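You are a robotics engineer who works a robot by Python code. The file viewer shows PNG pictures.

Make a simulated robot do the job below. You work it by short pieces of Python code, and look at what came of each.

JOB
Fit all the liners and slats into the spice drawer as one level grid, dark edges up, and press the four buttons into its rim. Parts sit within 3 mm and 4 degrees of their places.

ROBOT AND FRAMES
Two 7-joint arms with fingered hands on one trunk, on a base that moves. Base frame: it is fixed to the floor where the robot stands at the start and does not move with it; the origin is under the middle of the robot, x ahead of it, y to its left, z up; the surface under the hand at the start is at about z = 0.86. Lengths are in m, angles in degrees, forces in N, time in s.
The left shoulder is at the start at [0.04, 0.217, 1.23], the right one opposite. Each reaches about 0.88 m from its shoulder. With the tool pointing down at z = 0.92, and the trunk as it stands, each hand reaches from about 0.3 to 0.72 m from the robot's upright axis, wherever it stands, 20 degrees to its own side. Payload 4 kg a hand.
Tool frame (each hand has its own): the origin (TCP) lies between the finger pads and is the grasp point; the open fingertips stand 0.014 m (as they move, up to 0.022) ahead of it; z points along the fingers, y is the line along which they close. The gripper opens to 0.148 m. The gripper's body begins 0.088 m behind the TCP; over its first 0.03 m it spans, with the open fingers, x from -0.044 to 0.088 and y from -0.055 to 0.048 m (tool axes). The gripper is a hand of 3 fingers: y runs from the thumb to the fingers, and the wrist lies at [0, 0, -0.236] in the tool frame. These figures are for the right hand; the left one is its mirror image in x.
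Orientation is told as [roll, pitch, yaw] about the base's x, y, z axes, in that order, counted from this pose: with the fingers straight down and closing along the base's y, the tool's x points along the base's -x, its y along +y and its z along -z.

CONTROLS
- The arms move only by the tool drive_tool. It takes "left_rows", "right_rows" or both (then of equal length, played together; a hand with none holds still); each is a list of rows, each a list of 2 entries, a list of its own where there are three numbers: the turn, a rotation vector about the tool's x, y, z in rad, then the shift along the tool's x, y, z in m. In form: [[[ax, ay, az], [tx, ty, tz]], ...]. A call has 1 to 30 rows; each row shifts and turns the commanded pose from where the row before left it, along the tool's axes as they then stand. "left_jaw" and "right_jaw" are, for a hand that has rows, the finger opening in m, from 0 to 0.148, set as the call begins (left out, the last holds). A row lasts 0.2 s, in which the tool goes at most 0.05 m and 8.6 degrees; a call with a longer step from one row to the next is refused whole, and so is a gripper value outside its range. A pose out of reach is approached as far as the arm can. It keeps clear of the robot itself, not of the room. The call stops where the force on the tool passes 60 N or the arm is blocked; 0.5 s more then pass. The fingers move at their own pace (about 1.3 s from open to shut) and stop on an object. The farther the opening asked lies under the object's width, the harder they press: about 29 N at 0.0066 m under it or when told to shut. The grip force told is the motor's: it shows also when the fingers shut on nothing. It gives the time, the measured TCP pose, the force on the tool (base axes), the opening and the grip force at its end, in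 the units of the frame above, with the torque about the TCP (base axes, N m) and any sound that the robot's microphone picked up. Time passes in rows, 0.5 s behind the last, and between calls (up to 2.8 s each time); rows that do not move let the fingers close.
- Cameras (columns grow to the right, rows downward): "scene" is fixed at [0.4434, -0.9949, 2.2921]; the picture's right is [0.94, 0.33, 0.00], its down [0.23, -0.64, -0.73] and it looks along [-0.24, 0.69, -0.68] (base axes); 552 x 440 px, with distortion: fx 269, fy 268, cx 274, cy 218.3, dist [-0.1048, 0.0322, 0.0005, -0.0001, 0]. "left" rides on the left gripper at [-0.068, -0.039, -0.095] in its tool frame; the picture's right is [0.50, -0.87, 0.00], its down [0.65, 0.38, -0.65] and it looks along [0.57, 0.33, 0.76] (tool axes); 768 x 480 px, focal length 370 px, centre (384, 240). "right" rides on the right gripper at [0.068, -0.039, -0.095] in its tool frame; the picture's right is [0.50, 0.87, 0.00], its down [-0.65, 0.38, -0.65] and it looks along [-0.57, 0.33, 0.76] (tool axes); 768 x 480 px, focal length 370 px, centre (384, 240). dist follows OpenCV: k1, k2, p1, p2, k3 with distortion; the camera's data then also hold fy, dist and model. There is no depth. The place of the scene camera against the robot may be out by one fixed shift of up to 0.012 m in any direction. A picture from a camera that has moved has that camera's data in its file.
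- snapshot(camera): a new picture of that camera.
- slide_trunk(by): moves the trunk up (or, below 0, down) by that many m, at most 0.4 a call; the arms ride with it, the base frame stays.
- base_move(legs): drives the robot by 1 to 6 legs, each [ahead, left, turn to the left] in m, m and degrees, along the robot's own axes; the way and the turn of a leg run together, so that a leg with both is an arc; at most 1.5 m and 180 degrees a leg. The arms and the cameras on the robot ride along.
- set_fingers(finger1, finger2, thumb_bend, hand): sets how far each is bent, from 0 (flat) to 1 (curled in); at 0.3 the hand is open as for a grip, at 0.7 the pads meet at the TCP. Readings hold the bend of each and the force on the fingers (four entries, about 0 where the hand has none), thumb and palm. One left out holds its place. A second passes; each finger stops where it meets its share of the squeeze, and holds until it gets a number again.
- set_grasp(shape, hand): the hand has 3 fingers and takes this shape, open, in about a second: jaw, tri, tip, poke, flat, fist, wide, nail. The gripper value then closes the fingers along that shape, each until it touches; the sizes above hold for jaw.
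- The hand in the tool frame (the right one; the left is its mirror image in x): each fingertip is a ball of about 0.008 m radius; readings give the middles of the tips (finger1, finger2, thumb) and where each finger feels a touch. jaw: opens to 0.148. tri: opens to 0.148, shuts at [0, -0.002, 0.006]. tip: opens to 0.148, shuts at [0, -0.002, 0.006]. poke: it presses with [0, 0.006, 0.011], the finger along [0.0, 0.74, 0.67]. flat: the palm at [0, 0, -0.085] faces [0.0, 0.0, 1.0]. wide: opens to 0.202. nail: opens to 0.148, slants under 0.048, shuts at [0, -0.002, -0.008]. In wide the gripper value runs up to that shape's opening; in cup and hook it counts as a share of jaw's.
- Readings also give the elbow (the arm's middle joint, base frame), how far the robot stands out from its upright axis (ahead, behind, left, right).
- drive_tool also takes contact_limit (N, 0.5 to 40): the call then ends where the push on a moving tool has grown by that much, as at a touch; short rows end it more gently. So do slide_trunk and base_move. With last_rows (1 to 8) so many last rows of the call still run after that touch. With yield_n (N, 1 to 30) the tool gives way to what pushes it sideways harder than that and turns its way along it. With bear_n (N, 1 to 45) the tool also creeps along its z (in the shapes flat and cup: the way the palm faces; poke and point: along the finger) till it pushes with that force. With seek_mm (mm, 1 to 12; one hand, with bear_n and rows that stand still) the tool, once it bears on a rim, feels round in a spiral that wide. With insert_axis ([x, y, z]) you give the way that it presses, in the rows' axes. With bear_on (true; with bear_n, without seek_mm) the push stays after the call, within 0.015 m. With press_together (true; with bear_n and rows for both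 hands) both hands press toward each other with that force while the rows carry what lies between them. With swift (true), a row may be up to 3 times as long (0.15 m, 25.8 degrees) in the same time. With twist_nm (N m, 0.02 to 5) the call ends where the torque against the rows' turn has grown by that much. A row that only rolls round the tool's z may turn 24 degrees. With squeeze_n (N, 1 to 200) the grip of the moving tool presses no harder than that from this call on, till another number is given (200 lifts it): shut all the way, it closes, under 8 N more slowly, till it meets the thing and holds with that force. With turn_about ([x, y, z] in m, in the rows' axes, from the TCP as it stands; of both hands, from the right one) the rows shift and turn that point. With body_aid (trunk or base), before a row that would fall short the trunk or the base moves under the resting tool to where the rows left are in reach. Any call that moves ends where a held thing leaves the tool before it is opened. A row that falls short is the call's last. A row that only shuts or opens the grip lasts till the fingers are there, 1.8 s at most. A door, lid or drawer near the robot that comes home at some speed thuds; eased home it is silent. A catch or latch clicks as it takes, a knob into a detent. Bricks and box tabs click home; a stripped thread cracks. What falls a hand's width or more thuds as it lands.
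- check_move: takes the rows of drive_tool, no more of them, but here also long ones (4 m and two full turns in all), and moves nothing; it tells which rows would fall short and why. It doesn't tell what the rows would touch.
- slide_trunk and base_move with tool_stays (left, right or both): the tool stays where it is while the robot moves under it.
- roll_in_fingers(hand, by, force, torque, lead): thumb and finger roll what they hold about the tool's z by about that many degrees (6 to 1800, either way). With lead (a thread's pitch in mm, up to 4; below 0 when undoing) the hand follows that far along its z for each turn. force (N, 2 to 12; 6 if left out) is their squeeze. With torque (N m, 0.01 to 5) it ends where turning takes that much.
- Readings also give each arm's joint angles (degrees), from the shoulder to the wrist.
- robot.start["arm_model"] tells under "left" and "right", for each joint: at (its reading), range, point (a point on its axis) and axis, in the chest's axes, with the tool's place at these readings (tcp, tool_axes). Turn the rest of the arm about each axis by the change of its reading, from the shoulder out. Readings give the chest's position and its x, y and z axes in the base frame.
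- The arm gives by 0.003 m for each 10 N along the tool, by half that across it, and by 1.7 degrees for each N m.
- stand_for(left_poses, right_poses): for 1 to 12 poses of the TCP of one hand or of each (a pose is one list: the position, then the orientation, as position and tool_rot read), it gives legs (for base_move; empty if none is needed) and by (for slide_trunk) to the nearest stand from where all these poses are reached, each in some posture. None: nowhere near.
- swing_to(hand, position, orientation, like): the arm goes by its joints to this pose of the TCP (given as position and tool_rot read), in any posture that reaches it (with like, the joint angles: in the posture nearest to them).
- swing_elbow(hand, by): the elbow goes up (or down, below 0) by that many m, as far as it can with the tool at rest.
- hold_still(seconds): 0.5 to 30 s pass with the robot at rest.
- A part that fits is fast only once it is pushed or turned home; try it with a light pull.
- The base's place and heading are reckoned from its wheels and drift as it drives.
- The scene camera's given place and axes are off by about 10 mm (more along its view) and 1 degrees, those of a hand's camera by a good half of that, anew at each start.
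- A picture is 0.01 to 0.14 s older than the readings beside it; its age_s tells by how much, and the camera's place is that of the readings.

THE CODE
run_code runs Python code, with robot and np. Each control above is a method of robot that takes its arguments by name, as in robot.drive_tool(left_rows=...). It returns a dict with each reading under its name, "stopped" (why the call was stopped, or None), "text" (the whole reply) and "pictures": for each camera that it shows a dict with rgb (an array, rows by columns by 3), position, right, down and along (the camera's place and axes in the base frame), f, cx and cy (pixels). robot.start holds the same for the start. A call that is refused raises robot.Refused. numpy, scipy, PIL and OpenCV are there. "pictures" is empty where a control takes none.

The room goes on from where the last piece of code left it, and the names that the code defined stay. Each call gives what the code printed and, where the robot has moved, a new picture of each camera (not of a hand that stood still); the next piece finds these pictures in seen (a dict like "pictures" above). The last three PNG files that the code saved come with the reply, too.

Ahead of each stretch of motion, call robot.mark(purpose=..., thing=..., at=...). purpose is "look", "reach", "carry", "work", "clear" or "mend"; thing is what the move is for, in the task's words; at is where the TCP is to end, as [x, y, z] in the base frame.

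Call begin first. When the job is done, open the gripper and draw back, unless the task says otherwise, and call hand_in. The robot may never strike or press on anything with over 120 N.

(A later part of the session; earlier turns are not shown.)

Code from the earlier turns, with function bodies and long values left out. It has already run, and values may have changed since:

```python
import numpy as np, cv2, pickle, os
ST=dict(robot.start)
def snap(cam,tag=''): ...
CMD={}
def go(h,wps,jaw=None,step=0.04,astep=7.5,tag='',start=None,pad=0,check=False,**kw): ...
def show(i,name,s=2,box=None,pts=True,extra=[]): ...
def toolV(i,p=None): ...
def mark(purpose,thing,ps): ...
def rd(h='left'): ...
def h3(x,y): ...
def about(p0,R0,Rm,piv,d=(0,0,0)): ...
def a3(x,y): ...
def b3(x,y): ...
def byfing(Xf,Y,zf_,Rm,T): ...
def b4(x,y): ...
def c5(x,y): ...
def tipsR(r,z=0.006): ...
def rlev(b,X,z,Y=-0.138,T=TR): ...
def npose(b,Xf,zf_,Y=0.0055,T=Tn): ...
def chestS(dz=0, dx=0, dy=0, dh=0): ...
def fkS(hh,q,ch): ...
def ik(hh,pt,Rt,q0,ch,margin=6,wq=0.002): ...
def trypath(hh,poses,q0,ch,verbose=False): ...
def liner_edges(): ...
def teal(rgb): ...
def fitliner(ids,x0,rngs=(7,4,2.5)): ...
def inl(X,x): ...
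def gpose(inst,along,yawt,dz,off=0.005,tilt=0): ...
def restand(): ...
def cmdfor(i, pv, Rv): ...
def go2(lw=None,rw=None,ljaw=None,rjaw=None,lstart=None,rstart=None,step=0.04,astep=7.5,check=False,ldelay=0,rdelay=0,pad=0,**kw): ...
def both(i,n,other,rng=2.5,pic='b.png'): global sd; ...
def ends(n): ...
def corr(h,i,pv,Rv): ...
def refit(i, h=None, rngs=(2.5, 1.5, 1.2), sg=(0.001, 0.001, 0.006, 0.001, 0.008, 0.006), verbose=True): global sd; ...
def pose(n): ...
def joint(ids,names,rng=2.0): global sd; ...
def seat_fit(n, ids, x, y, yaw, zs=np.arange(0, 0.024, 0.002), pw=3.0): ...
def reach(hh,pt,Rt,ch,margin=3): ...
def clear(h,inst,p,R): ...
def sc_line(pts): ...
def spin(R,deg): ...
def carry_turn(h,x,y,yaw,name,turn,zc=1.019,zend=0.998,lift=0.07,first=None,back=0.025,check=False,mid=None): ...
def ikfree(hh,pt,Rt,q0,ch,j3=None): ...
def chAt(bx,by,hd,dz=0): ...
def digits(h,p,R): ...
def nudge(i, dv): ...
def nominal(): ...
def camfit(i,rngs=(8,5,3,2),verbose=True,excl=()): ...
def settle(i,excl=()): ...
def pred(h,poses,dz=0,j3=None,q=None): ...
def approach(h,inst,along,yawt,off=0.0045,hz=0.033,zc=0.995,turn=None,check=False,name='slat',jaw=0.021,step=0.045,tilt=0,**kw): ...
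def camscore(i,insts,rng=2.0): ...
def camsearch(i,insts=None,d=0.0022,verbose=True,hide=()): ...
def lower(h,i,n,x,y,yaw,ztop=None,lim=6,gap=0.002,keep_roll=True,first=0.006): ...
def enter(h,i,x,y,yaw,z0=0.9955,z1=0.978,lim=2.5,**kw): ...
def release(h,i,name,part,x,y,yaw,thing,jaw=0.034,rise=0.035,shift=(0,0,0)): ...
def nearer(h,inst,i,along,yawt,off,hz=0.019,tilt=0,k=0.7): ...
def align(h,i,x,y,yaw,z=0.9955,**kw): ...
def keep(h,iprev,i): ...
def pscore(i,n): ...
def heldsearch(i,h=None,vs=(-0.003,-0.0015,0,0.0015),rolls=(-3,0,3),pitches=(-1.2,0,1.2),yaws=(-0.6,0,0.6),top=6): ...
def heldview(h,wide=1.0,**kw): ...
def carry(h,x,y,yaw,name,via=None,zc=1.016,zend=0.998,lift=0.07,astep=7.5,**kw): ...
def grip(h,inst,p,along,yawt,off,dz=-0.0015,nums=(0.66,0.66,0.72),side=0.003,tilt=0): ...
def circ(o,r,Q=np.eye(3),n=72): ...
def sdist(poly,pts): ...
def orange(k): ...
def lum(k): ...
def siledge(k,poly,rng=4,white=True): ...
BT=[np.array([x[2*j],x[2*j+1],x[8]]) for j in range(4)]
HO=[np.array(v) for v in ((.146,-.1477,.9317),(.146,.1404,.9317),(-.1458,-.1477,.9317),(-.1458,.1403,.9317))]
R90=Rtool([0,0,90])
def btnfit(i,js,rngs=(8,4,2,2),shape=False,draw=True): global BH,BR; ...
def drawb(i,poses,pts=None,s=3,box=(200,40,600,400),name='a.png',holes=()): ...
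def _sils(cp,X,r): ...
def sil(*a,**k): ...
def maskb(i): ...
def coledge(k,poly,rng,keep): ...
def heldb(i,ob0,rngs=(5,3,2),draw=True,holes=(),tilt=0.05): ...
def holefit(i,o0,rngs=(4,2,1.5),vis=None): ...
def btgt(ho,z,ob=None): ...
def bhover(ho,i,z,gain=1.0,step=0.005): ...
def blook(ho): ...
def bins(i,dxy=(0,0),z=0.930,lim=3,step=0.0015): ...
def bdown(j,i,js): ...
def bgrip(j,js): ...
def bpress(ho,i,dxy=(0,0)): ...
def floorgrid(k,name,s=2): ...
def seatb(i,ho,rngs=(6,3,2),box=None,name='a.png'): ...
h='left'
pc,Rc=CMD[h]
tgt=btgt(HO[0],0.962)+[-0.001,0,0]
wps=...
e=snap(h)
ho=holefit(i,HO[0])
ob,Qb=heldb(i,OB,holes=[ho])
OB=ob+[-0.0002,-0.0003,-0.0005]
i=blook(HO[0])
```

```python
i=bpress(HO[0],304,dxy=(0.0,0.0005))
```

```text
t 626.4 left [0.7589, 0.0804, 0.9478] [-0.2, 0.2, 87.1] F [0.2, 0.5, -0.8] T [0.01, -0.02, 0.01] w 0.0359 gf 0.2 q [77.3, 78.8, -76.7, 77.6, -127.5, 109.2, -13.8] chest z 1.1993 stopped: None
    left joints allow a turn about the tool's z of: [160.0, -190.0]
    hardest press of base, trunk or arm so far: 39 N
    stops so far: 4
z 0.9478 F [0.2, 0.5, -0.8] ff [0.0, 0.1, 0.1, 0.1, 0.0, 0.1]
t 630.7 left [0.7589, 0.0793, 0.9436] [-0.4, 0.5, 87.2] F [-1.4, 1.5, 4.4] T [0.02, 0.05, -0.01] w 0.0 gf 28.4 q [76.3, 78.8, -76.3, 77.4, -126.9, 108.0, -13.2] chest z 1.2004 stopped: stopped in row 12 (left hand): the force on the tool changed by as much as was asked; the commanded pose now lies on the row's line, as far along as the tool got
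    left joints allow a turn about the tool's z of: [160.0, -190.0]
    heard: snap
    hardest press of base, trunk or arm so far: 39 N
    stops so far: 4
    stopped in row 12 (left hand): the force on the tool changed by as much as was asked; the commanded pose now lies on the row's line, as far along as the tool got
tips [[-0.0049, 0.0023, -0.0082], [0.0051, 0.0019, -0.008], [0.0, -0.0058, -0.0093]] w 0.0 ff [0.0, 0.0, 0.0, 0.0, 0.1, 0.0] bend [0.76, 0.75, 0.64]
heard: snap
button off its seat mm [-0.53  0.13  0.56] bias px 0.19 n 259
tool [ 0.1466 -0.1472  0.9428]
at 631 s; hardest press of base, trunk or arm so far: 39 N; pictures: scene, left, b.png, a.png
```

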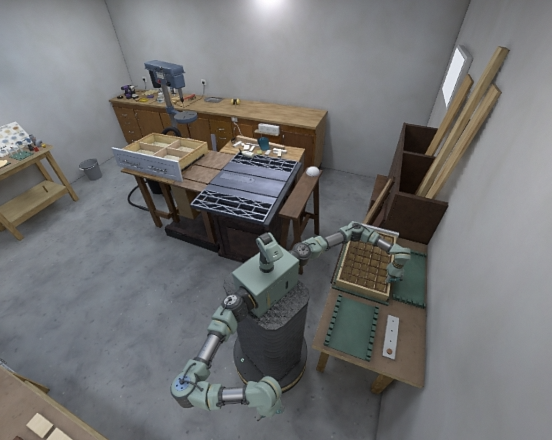

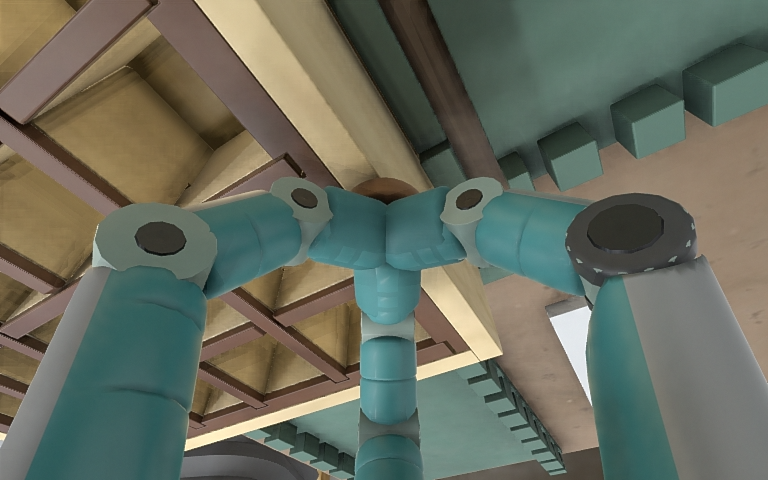

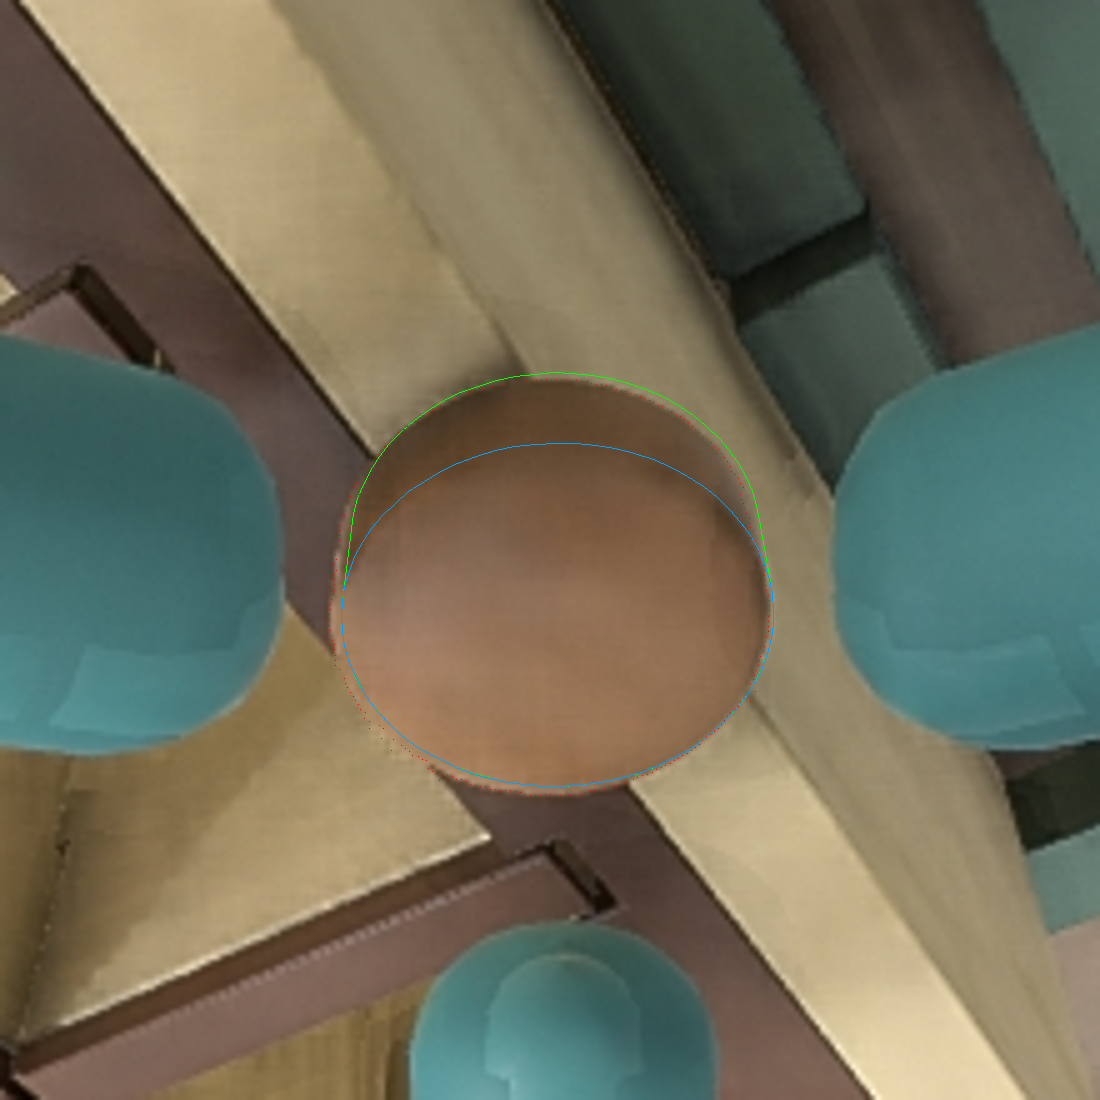

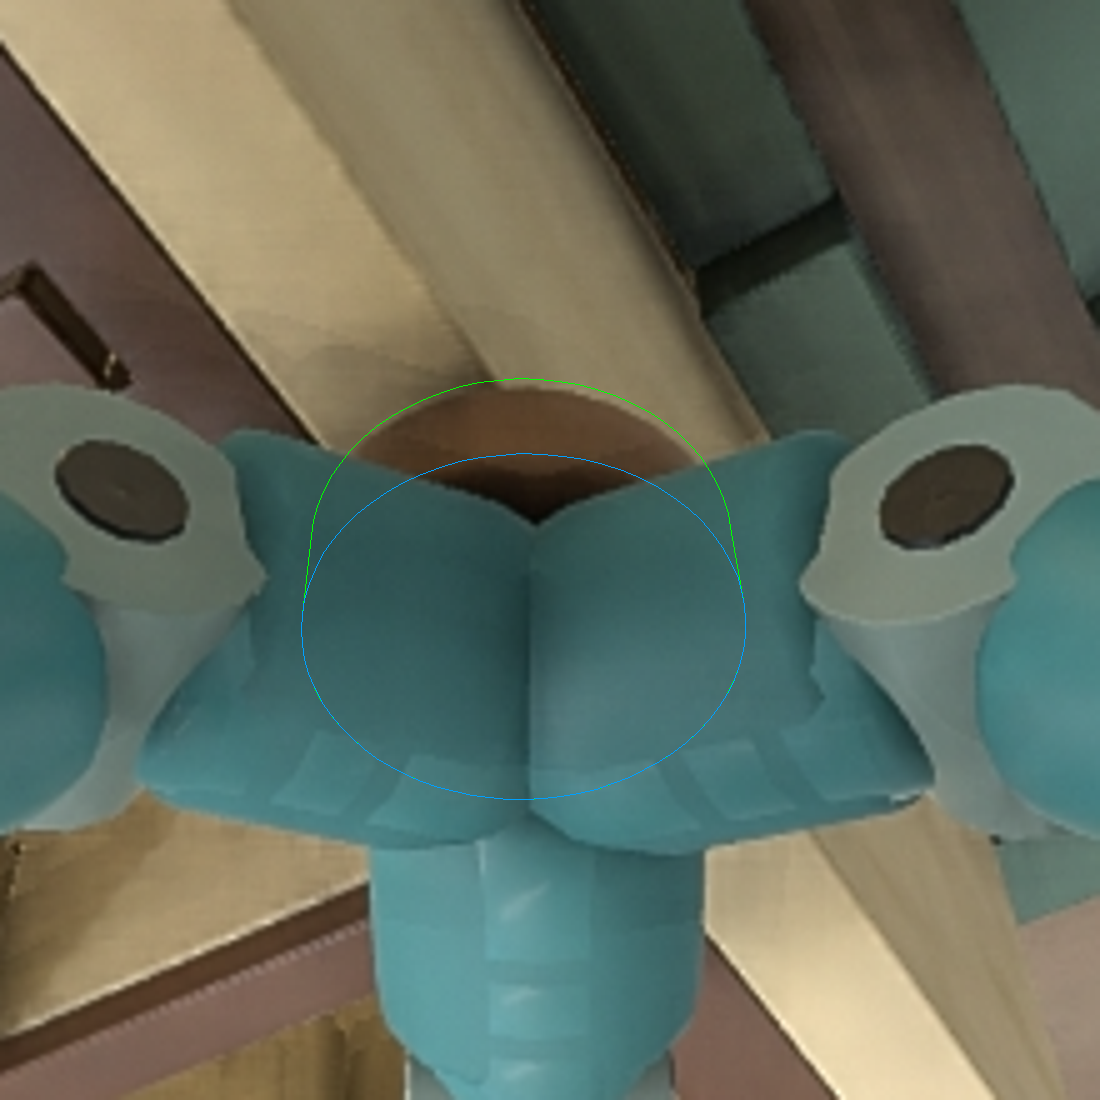

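```python
CMD[h]=toolV(i); pc,Rc=CMD[h]
mark('reach','button',np.r_[BT[0][:2],0.871])
wps=[(pc+[0,0,0.012],R90,0.012),(np.array([0.152,-0.175,0.973]),R90,0.03),(np.array([0.185,-0.40,0.968]),R90,0.048),(np.array([0.202,-0.51,0.935]),R90,0.045),(np.array([0.2045,-0.536,0.912]),R90,0.022),(np.array([0.205,-0.540,0.901]),R90,0.012)]
r=go(h,wps,start=CMD[h],jaw=0.039,pad=2); rd(h)
e=snap(h); i=e['id']; p,R=btnfit(i,[0],rngs=(14,8,4,2,2)); print('button in tool',np.round(R.T@(BT[0]-p),4))
```

```text
t 634.7 left [0.7953, -0.3163, 0.8982] [0.4, -0.2, 87.2] F [-1.1, -0.5, -0.2] T [0.02, 0.01, 0.02] w 0.0391 gf 0.1 q [77.9, 30.0, -76.4, 60.0, -138.9, 111.4, 15.4] chest z 1.1991 stopped: None
    left joints allow a turn about the tool's z of: [190.0, -170.0]
    hardest press of base, trunk or arm so far: 39 N
    stops so far: 4
tips [[-0.0242, 0.0133, -0.0077], [0.024, 0.0137, -0.0091], [-0.0004, -0.0274, -0.0078]] w 0.0391 ff [0.0, 0.0, 0.0, 0.0, 0.1, 0.0] bend [0.63, 0.64, 0.52]
img 307 tool [ 0.2027 -0.5399  0.8979] [ 0.38 -0.26 90.17] minus reading [-0.1 -1.  -0.3] n [141] r,h [0.0138 0.008 ] res 0.09
button in tool [ 0.0002 -0.0026  0.0189]
at 635 s; hardest press of base, trunk or arm so far: 39 N; pictures: scene, left, a.png
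```

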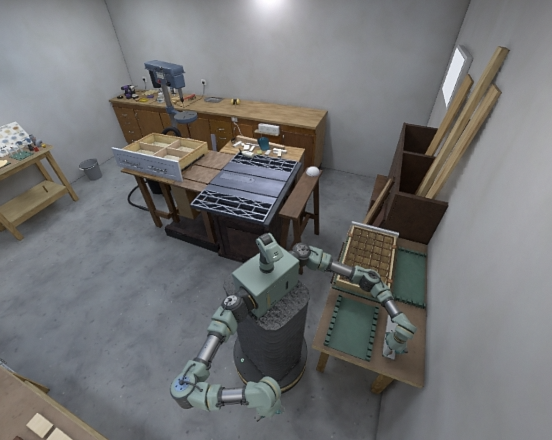

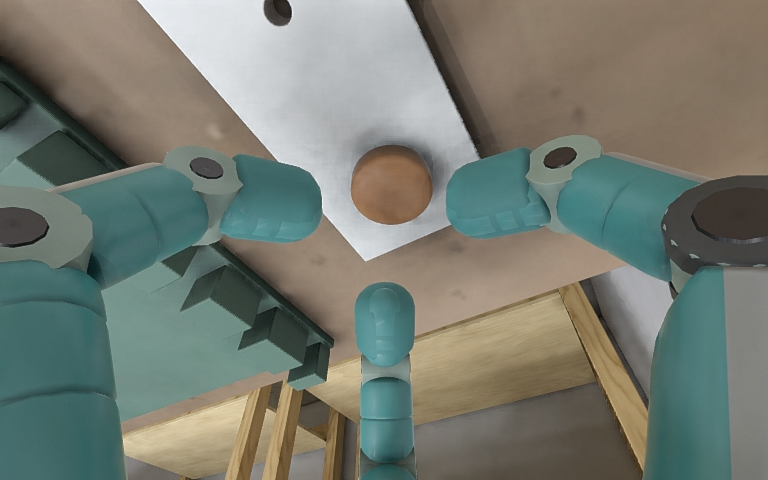

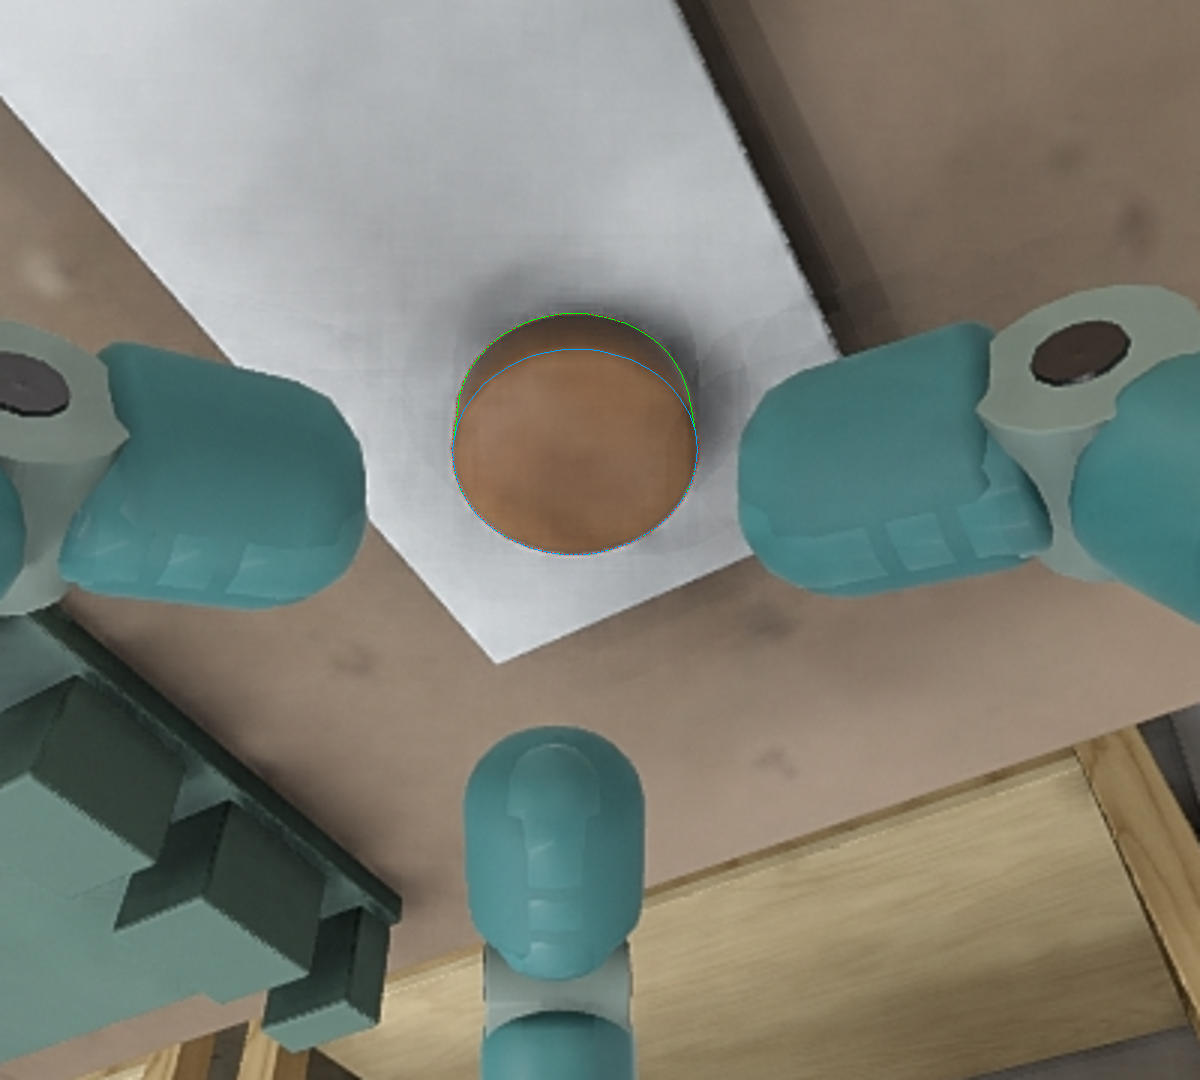

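```python
i=bdown(0,307,[0])
p,R=toolV(i); bt_=R.T@(BT[0]-p)
if np.hypot(bt_[0],bt_[1]+0.001)<0.0016 and bt_[2]<-0.0076 and ST['stopped']: i=bgrip(0,[])
else: print('not shut')
```

```text
t 638.2 left [0.797, -0.315, 0.8696] [0.2, 0.1, 87.2] F [0.0, 0.7, 0.8] T [0.02, 0.0, -0.02] w 0.0391 gf 0.1 q [75.1, 29.4, -75.7, 58.2, -138.8, 107.8, 15.9] chest z 1.1991 stopped: stopped in row 15 (left hand): the force on the tool changed by as much as was asked; the commanded pose now lies on the row's line, as far along as the tool got
    left joints allow a turn about the tool's z of: [190.0, -170.0]
    hardest press of base, trunk or arm so far: 39 N
    stops so far: 4
    stopped in row 15 (left hand): the force on the tool changed by as much as was asked; the commanded pose now lies on the row's line, as far along as the tool got
tips [[-0.0242, 0.0133, -0.0077], [0.024, 0.0137, -0.0091], [-0.0004, -0.0274, -0.0078]] w 0.0391 ff [1.4, 0.0, 0.0, 0.1, 0.9, 0.0] bend [0.64, 0.64, 0.53]
left_touch: [[-0.0202, 0.0105, 0.0002], -, [0.0001, -0.028, 0.0]]
img 308 tool [ 0.2041 -0.5392  0.8707] [ 0.31  0.17 90.08] minus reading [-0.2 -1.7  1.1] n [110] r,h [0.0138 0.008 ] res 0.13
button in tool [ 0.0008 -0.001  -0.0082]
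t 640.4 left [0.7975, -0.315, 0.8697] [0.2, 0.2, 87.2] F [-0.8, -0.4, 3.2] T [-0.01, 0.0, 0.0] w 0.0252 gf 4.7 q [75.1, 29.3, -75.7, 57.8, -138.7, 107.6, 15.7] chest z 1.2003 stopped: None
    left joints allow a turn about the tool's z of: [190.0, -170.0]
    hardest press of base, trunk or arm so far: 39 N
    stops so far: 4
tips [[-0.0167, 0.0099, -0.0088], [0.017, 0.0092, -0.0088], [-0.0004, -0.0215, -0.0086]] w 0.0252 ff [5.1, 5.1, 0.1, 0.0, 4.7, 0.0] bend [0.7, 0.69, 0.56]
left_touch: [[-0.0132, 0.0071, -0.0071], [0.0132, 0.0067, -0.0059], [0.0001, -0.016, -0.0066]]
held button top [ 0.43 -0.36 -8.58] tilt [0.1 0.2] sd [0.17 0.11 0.25] [0.6 0.6] n 186 res 0.23
at 640 s; hardest press of base, trunk or arm so far: 39 N; pictures: scene, left, a.png
```

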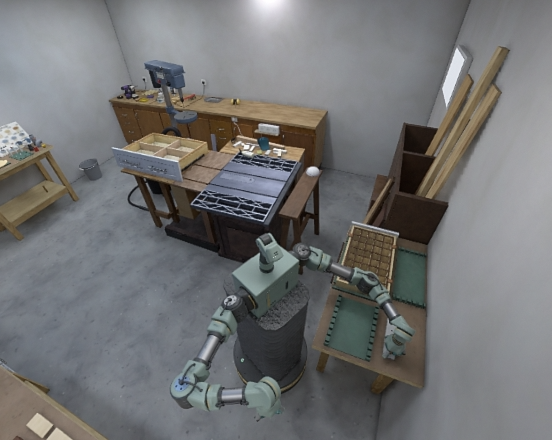

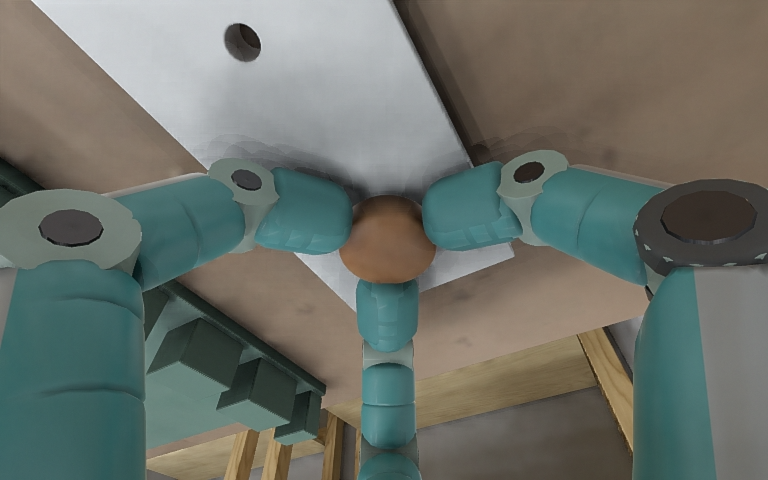

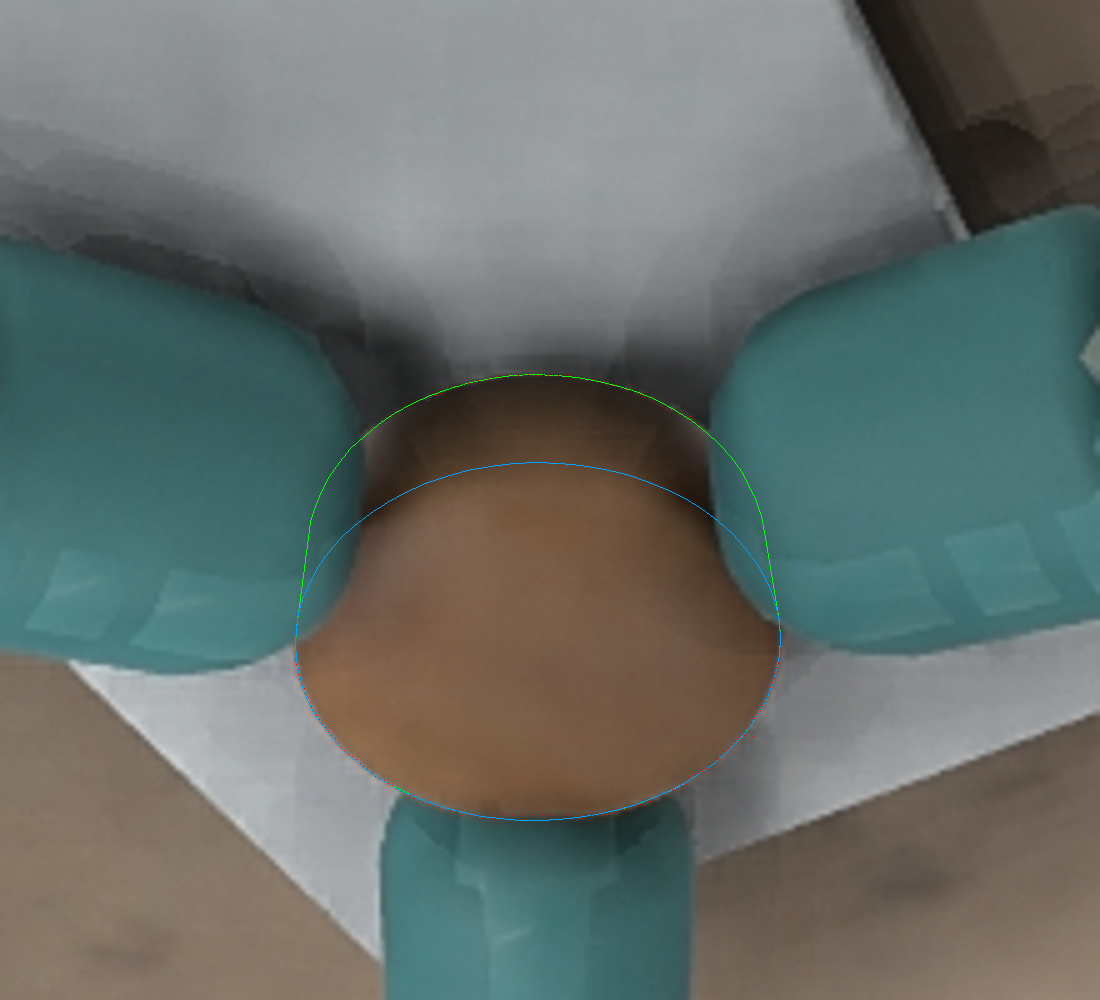

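```python
OB=np.array([0.0003,-0.0009,-0.0091])
pc,Rc=CMD[h]; tgt=btgt(HO[2],0.961)+[-0.003,-0.002,0]
wps=[(pc+[0,0,0.024],Rc,0.008),(np.array([0.197,-0.533,0.928]),R90,0.02),(np.array([0.168,-0.50,0.958]),R90,0.03),(np.array([0.10,-0.425,0.973]),R90,0.04),(np.array([-0.115,-0.185,0.972]),R90,0.045),(tgt+[0.009,-0.01,0.003],R90,0.022),(tgt,R90,0.012)]
c_=go(h,wps,start=CMD[h],check=True,pad=2)
if 'every row is in reach' in c_['text']:
    mark('carry','button',HO[2])
    r=go(h,wps,start=CMD[h],pad=2); rd(h)
    e=snap(h); i=e['id']; maskb(i); p,R=camsearch(i)
    ho=holefit(i,HO[2]); ob,Qb=heldb(i,OB,holes=[ho]); show(i,'b.png',2)
```

```text
24 every row is in reach
left fingertips at the last pose, as now bent (base frame): [[0.457, 0.11, 0.969], [0.456, 0.076, 0.969], [0.486, 0.092, 0.969]]
t 645.8 left [0.4657, 0.0927, 0.9592] [-0.1, -0.1, 86.6] F [0.2, -0.5, 0.1] T [0.01, -0.01, 0.02] w 0.0247 gf 5.6 q [71.0, 122.2, -82.2, 139.0, -117.2, 91.6, 12.8] chest z 1.2003 stopped: None
    left joints allow a turn about the tool's z of: [190.0, -200.0]
    hardest press of base, trunk or arm so far: 39 N
    stops so far: 4
tips [[-0.0167, 0.0099, -0.0088], [0.017, 0.0092, -0.0088], [0.0002, -0.0207, -0.0076]] w 0.0247 ff [3.4, 3.7, 0.1, 0.1, 4.0, 0.1] bend [0.7, 0.7, 0.56]
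left_touch: [[-0.0119, 0.0063, -0.0083], [0.0123, 0.0059, -0.0088], [-0.0002, -0.0156, -0.0096]]
scores [603, 602, 597, 566, 566, 565, 437, 214, 210, 133]
n 631 median |r| 0.306 {310: (631, 0.31)}
img 310 tool(vision) [-0.1468 -0.1487  0.9601] [-0.62 -0.1  89.72] minus reading [ 0.7 -1.3  0.9] [-0.52  0.    0.16]
hole [-0.1456 -0.1479  0.0049] n 72 res 0.08
held button top [-0.19 -0.94 -8.89] tilt [-0.6  0.9] sd [0.15 0.11 0.24] [0.6 0.6] n 195 res 0.16
at 646 s; hardest press of base, trunk or arm so far: 39 N; pictures: scene, left, a.png, b.png
```

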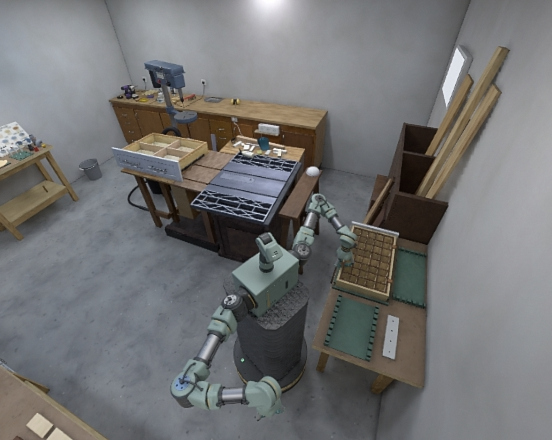

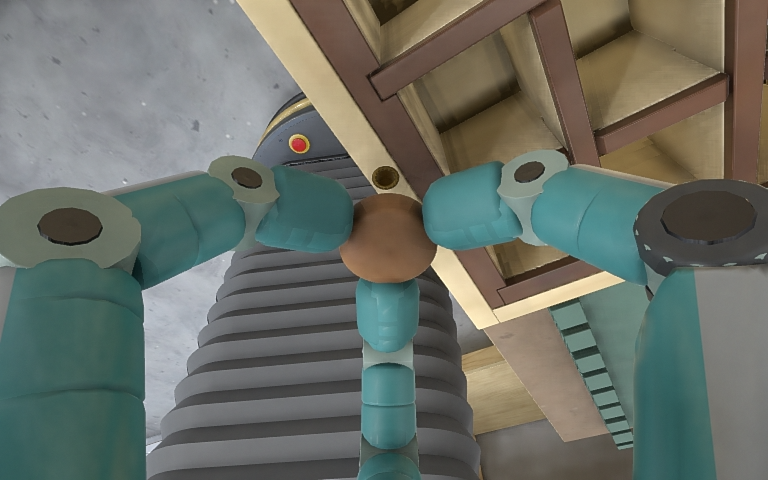

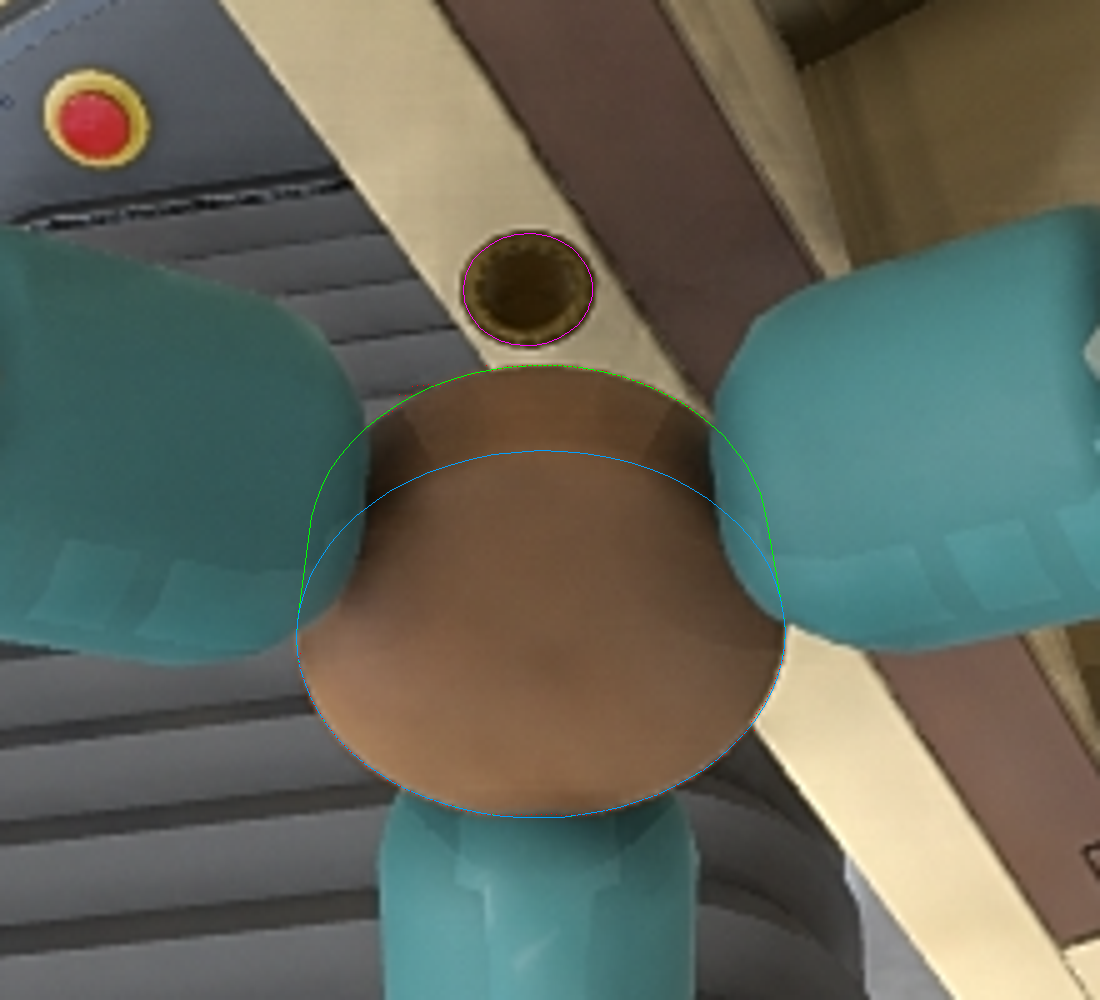

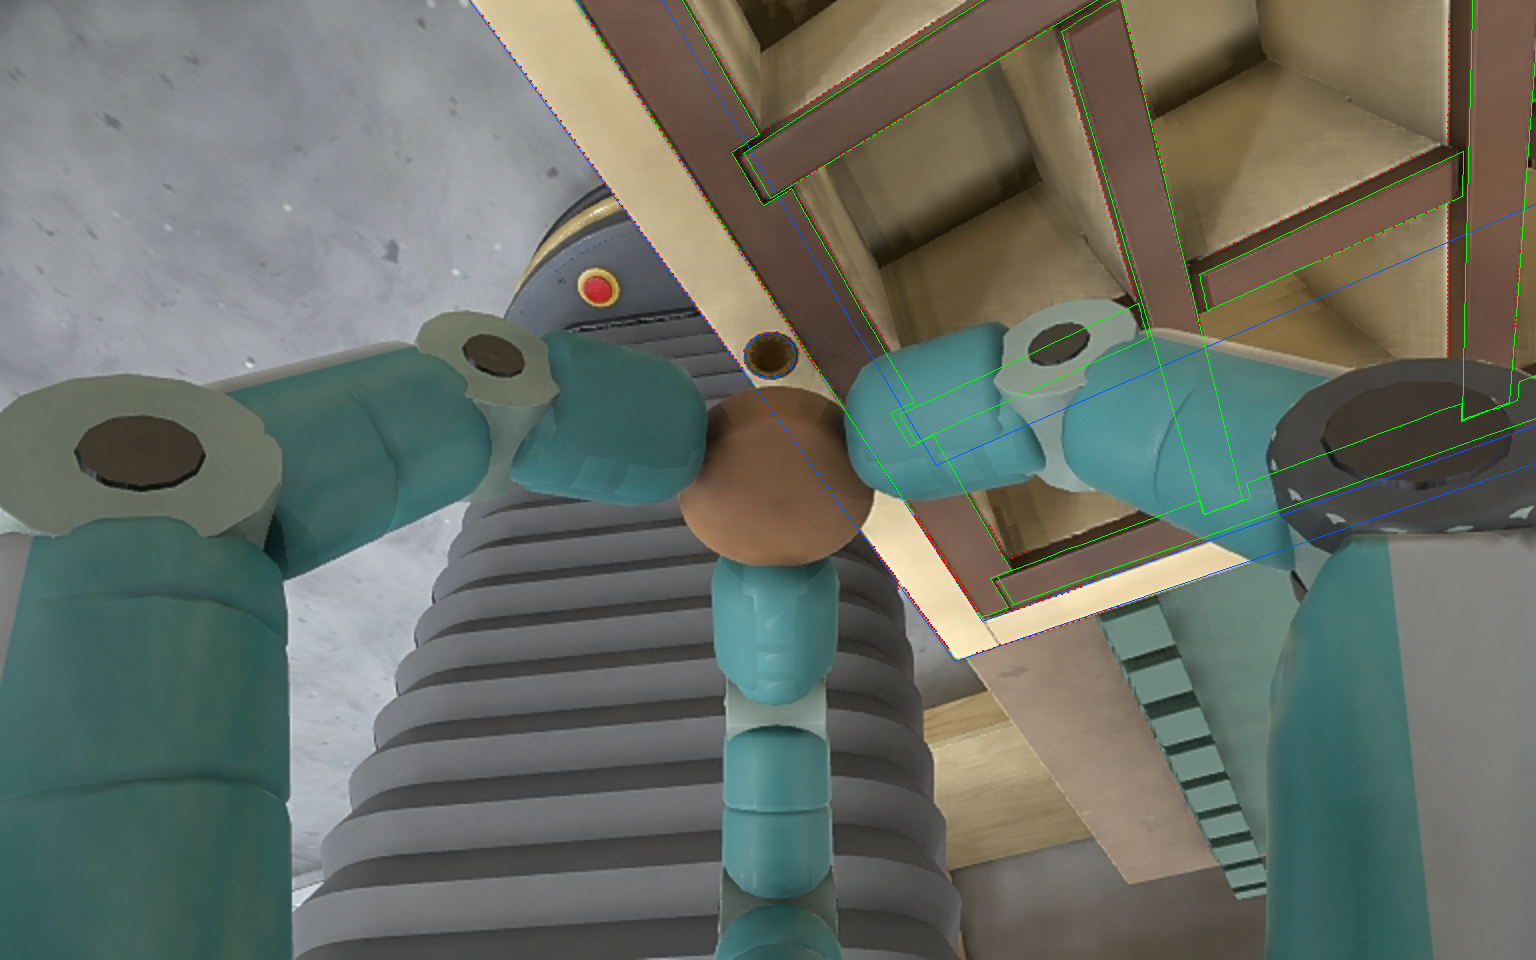

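```python
HO[2]=ho; OB=ob+[-0.0002,-0.0003,-0.0005]
i=bhover(HO[2],310,0.948,gain=0.85,step=0.006)
```

```text
t 647.0 left [0.4659, 0.0933, 0.9482] [0.2, 0.0, 87.2] F [-1.3, -0.4, 0.3] T [0.0, 0.0, 0.0] w 0.0247 gf 5.2 q [70.9, 121.3, -85.0, 138.4, -118.1, 89.7, 14.3] chest z 1.2003 stopped: None
    left joints allow a turn about the tool's z of: [200.0, -200.0]
    hardest press of base, trunk or arm so far: 39 N
    stops so far: 4
tips [[-0.0167, 0.0099, -0.0088], [0.017, 0.0092, -0.0088], [0.0002, -0.0207, -0.0076]] w 0.0247 ff [3.5, 3.7, 0.0, 0.0, 4.0, 0.0] bend [0.7, 0.7, 0.56]
left_touch: [[-0.0121, 0.0058, -0.0086], [0.0118, 0.0056, -0.0089], [0.0006, -0.0149, -0.0091]]
held button top [-0.3  -1.05 -8.94] tilt [-1.2  1. ] sd [0.15 0.11 0.23] [0.6 0.6] n 193 res 0.2
img 311 tool [-0.1464 -0.1489  0.9475] [1.400e-01 9.000e-02 9.002e+01] button top [-0.145  -0.1483  0.9569] off hole mm [ 0.6  -0.49] tip off [ 0.14 -0.87]
at 647 s; hardest press of base, trunk or arm so far: 39 N; pictures: scene, left, a.png
```

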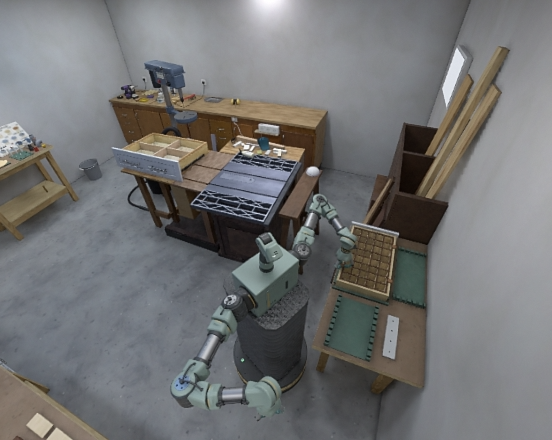

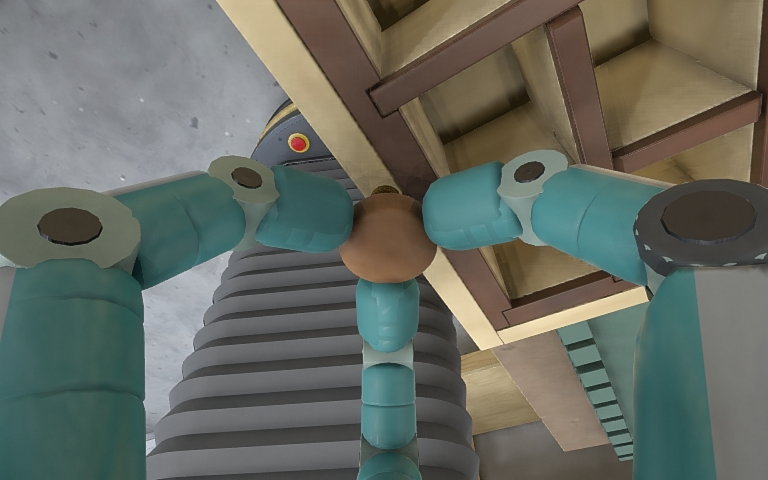

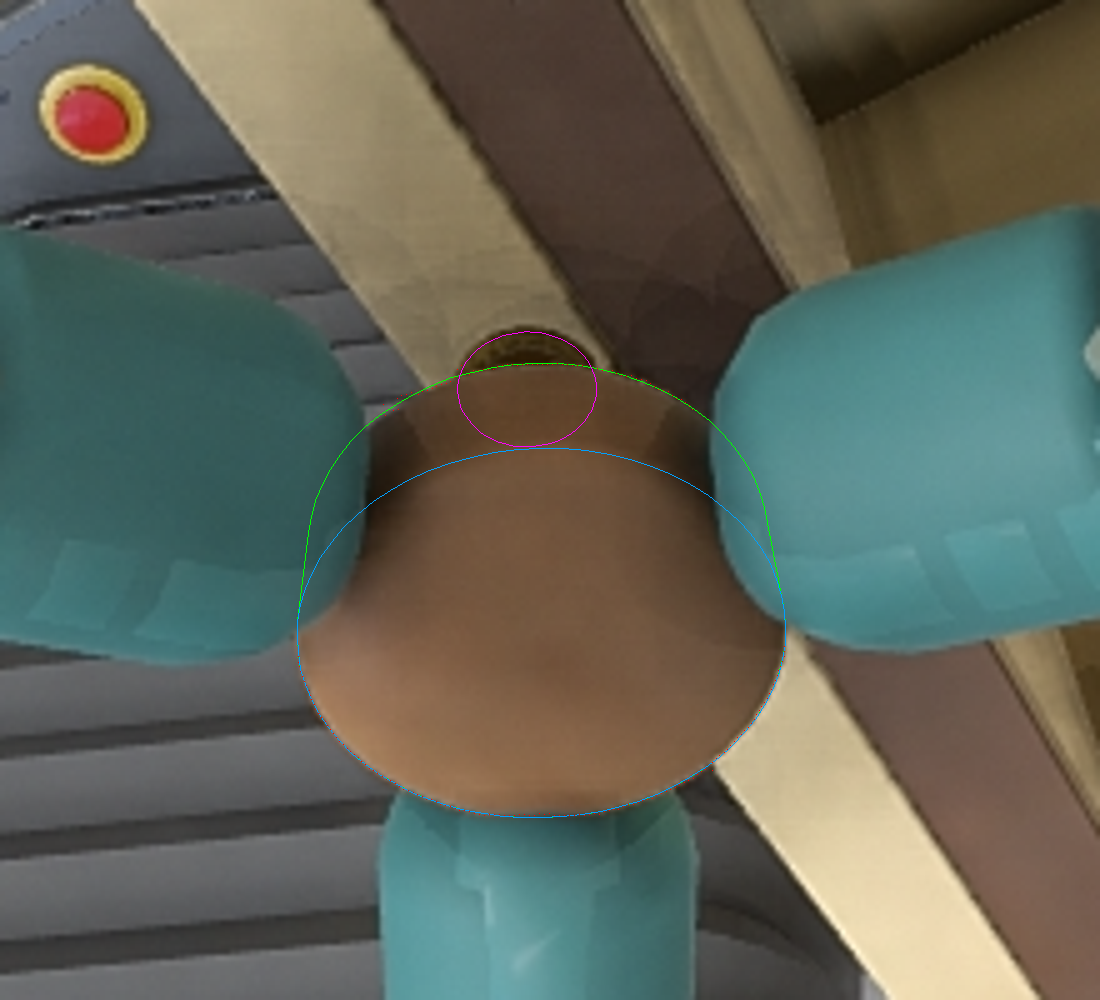

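```python
r=bins(311,(-0.0002,0.0003)); i=blook(HO[2])
```

```text
t 650.3 left [0.465, 0.0939, 0.9311] [0.2, 0.0, 87.2] F [1.5, -0.4, 0.9] T [0.0, -0.02, 0.02] w 0.0252 gf 5.0 q [71.0, 120.7, -88.8, 138.2, -119.9, 86.5, 16.1] chest z 1.2003 stopped: stopped in row 12 (left hand): the force on the tool changed by as much as was asked; the commanded pose now lies on the row's line, as far along as the tool got
    left joints allow a turn about the tool's z of: [200.0, -200.0]
    hardest press of base, trunk or arm so far: 39 N
    stops so far: 4
    stopped in row 12 (left hand): the force on the tool changed by as much as was asked; the commanded pose now lies on the row's line, as far along as the tool got
tips [[-0.0167, 0.0099, -0.0088], [0.017, 0.0092, -0.0088], [0.0002, -0.0207, -0.0076]] w 0.0252 ff [3.4, 3.7, 0.1, 0.0, 4.8, 0.0] bend [0.7, 0.7, 0.56]
left_touch: [[-0.0124, 0.0053, -0.0088], [0.0125, 0.0067, -0.0091], [0.0, -0.0149, -0.0087]]
held button top [-0.26 -1.33 -9.38] tilt [-0.4 -0.3] sd [0.16 0.11 0.23] [0.6 0.6] n 164 res 0.19
img 312 tool [-0.1475 -0.1487  0.9299] [ 0.28  0.1  90.09] button top [-0.1459 -0.1482  0.9398] off hole mm [-0.27 -0.35] tip off [-0.5 -0.3]
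at 650 s; hardest press of base, trunk or arm so far: 39 N; pictures: scene, left, a.png
```

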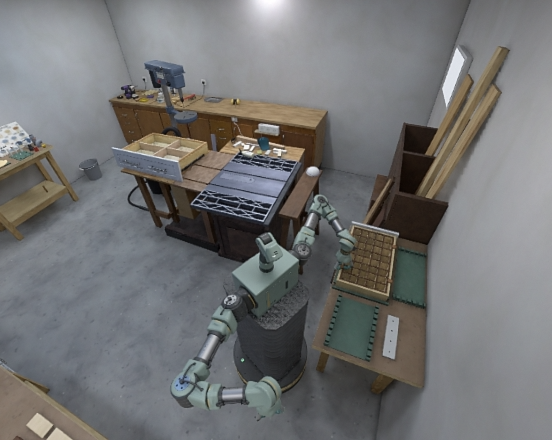

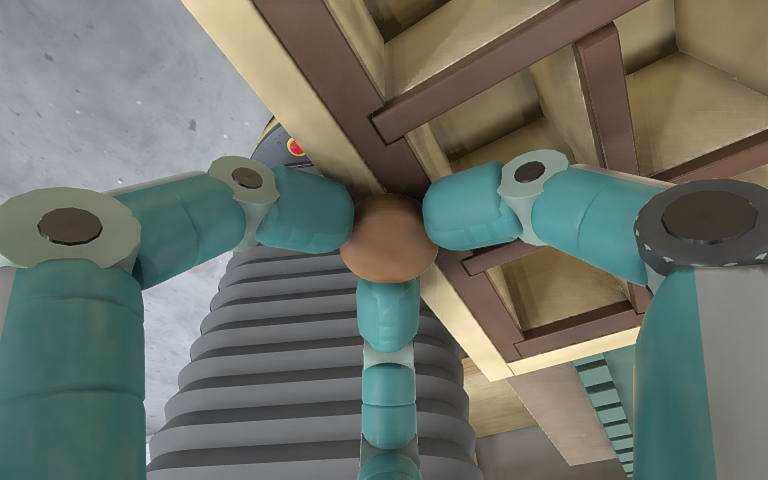

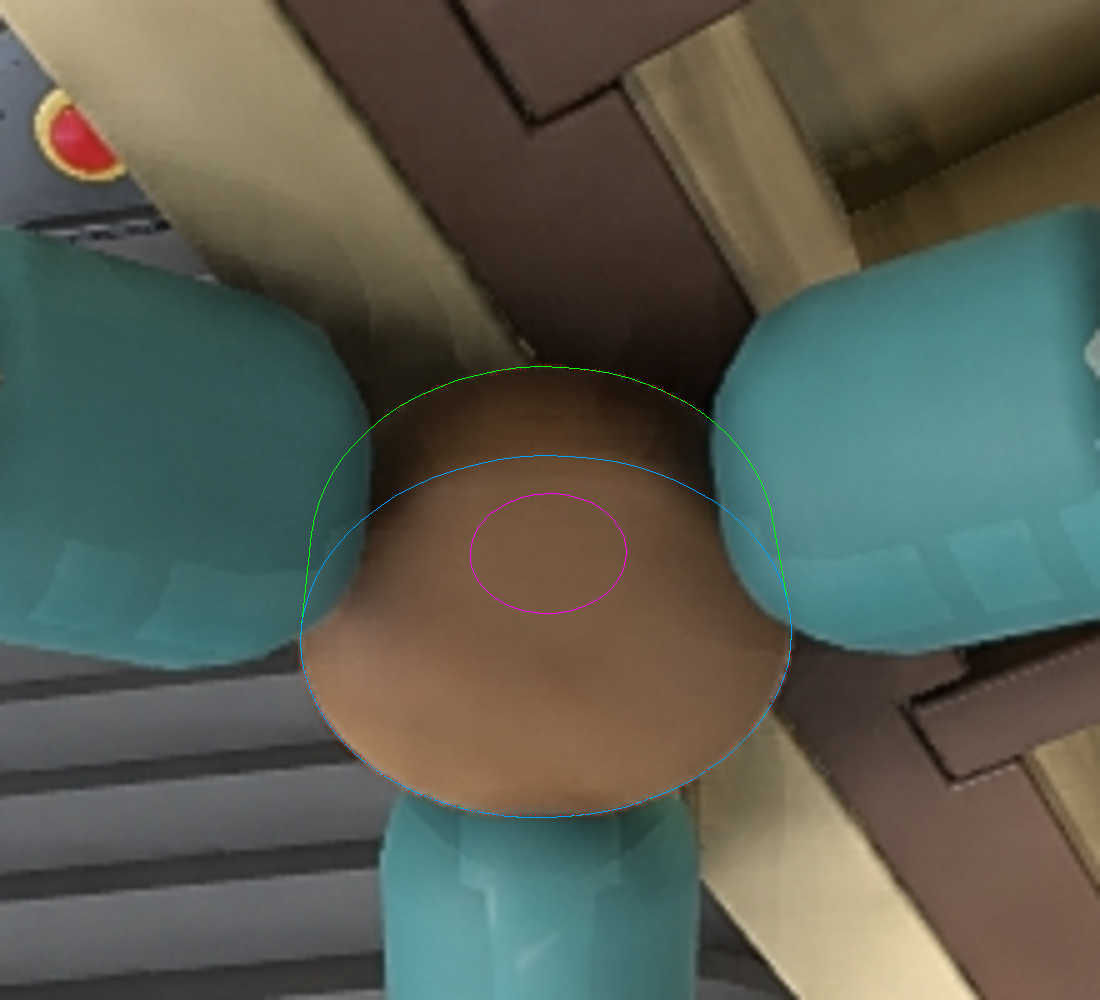

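```python
i=bpress(HO[2],312,dxy=(0.0005,0.0003))
```

```text
t 652.7 left [0.4663, 0.0955, 0.9498] [0.4, 0.2, 87.2] F [0.4, -1.5, 0.1] T [-0.02, -0.01, 0.01] w 0.0363 gf 0.0 q [70.1, 121.7, -84.2, 138.0, -117.4, 89.3, 13.7] chest z 1.2003 stopped: None
    left joints allow a turn about the tool's z of: [200.0, -200.0]
    hardest press of base, trunk or arm so far: 39 N
    stops so far: 4
z 0.9498 F [0.4, -1.5, 0.1] ff [0.0, 0.0, 0.0, 0.0, 0.0, 0.0]
t 656.9 left [0.4677, 0.0961, 0.9428] [0.0, -0.3, 87.3] F [-0.2, -0.1, 4.0] T [-0.01, 0.01, -0.01] w 0.0003 gf 28.9 q [69.8, 121.3, -85.7, 137.9, -118.5, 87.6, 15.0] chest z 1.1997 stopped: stopped in row 12 (left hand): the force on the tool changed by as much as was asked; the commanded pose now lies on the row's line, as far along as the tool got
    left joints allow a turn about the tool's z of: [200.0, -200.0]
    heard: snap
    hardest press of base, trunk or arm so far: 39 N
    stops so far: 4
    stopped in row 12 (left hand): the force on the tool changed by as much as was asked; the commanded pose now lies on the row's line, as far along as the tool got
tips [[-0.0054, 0.0029, -0.0094], [0.0058, 0.0028, -0.0091], [0.0001, -0.0064, -0.0094]] w 0.0003 ff [0.0, 0.0, 0.0, 0.0, 0.1, 0.0] bend [0.76, 0.75, 0.85]
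heard: snap
button off its seat mm [-0.1   0.05  0.99] bias px 0.08 n 266
tool [-0.1454 -0.1457  0.9423]
at 657 s; hardest press of base, trunk or arm so far: 39 N; pictures: scene, left, b.png, a.png
```

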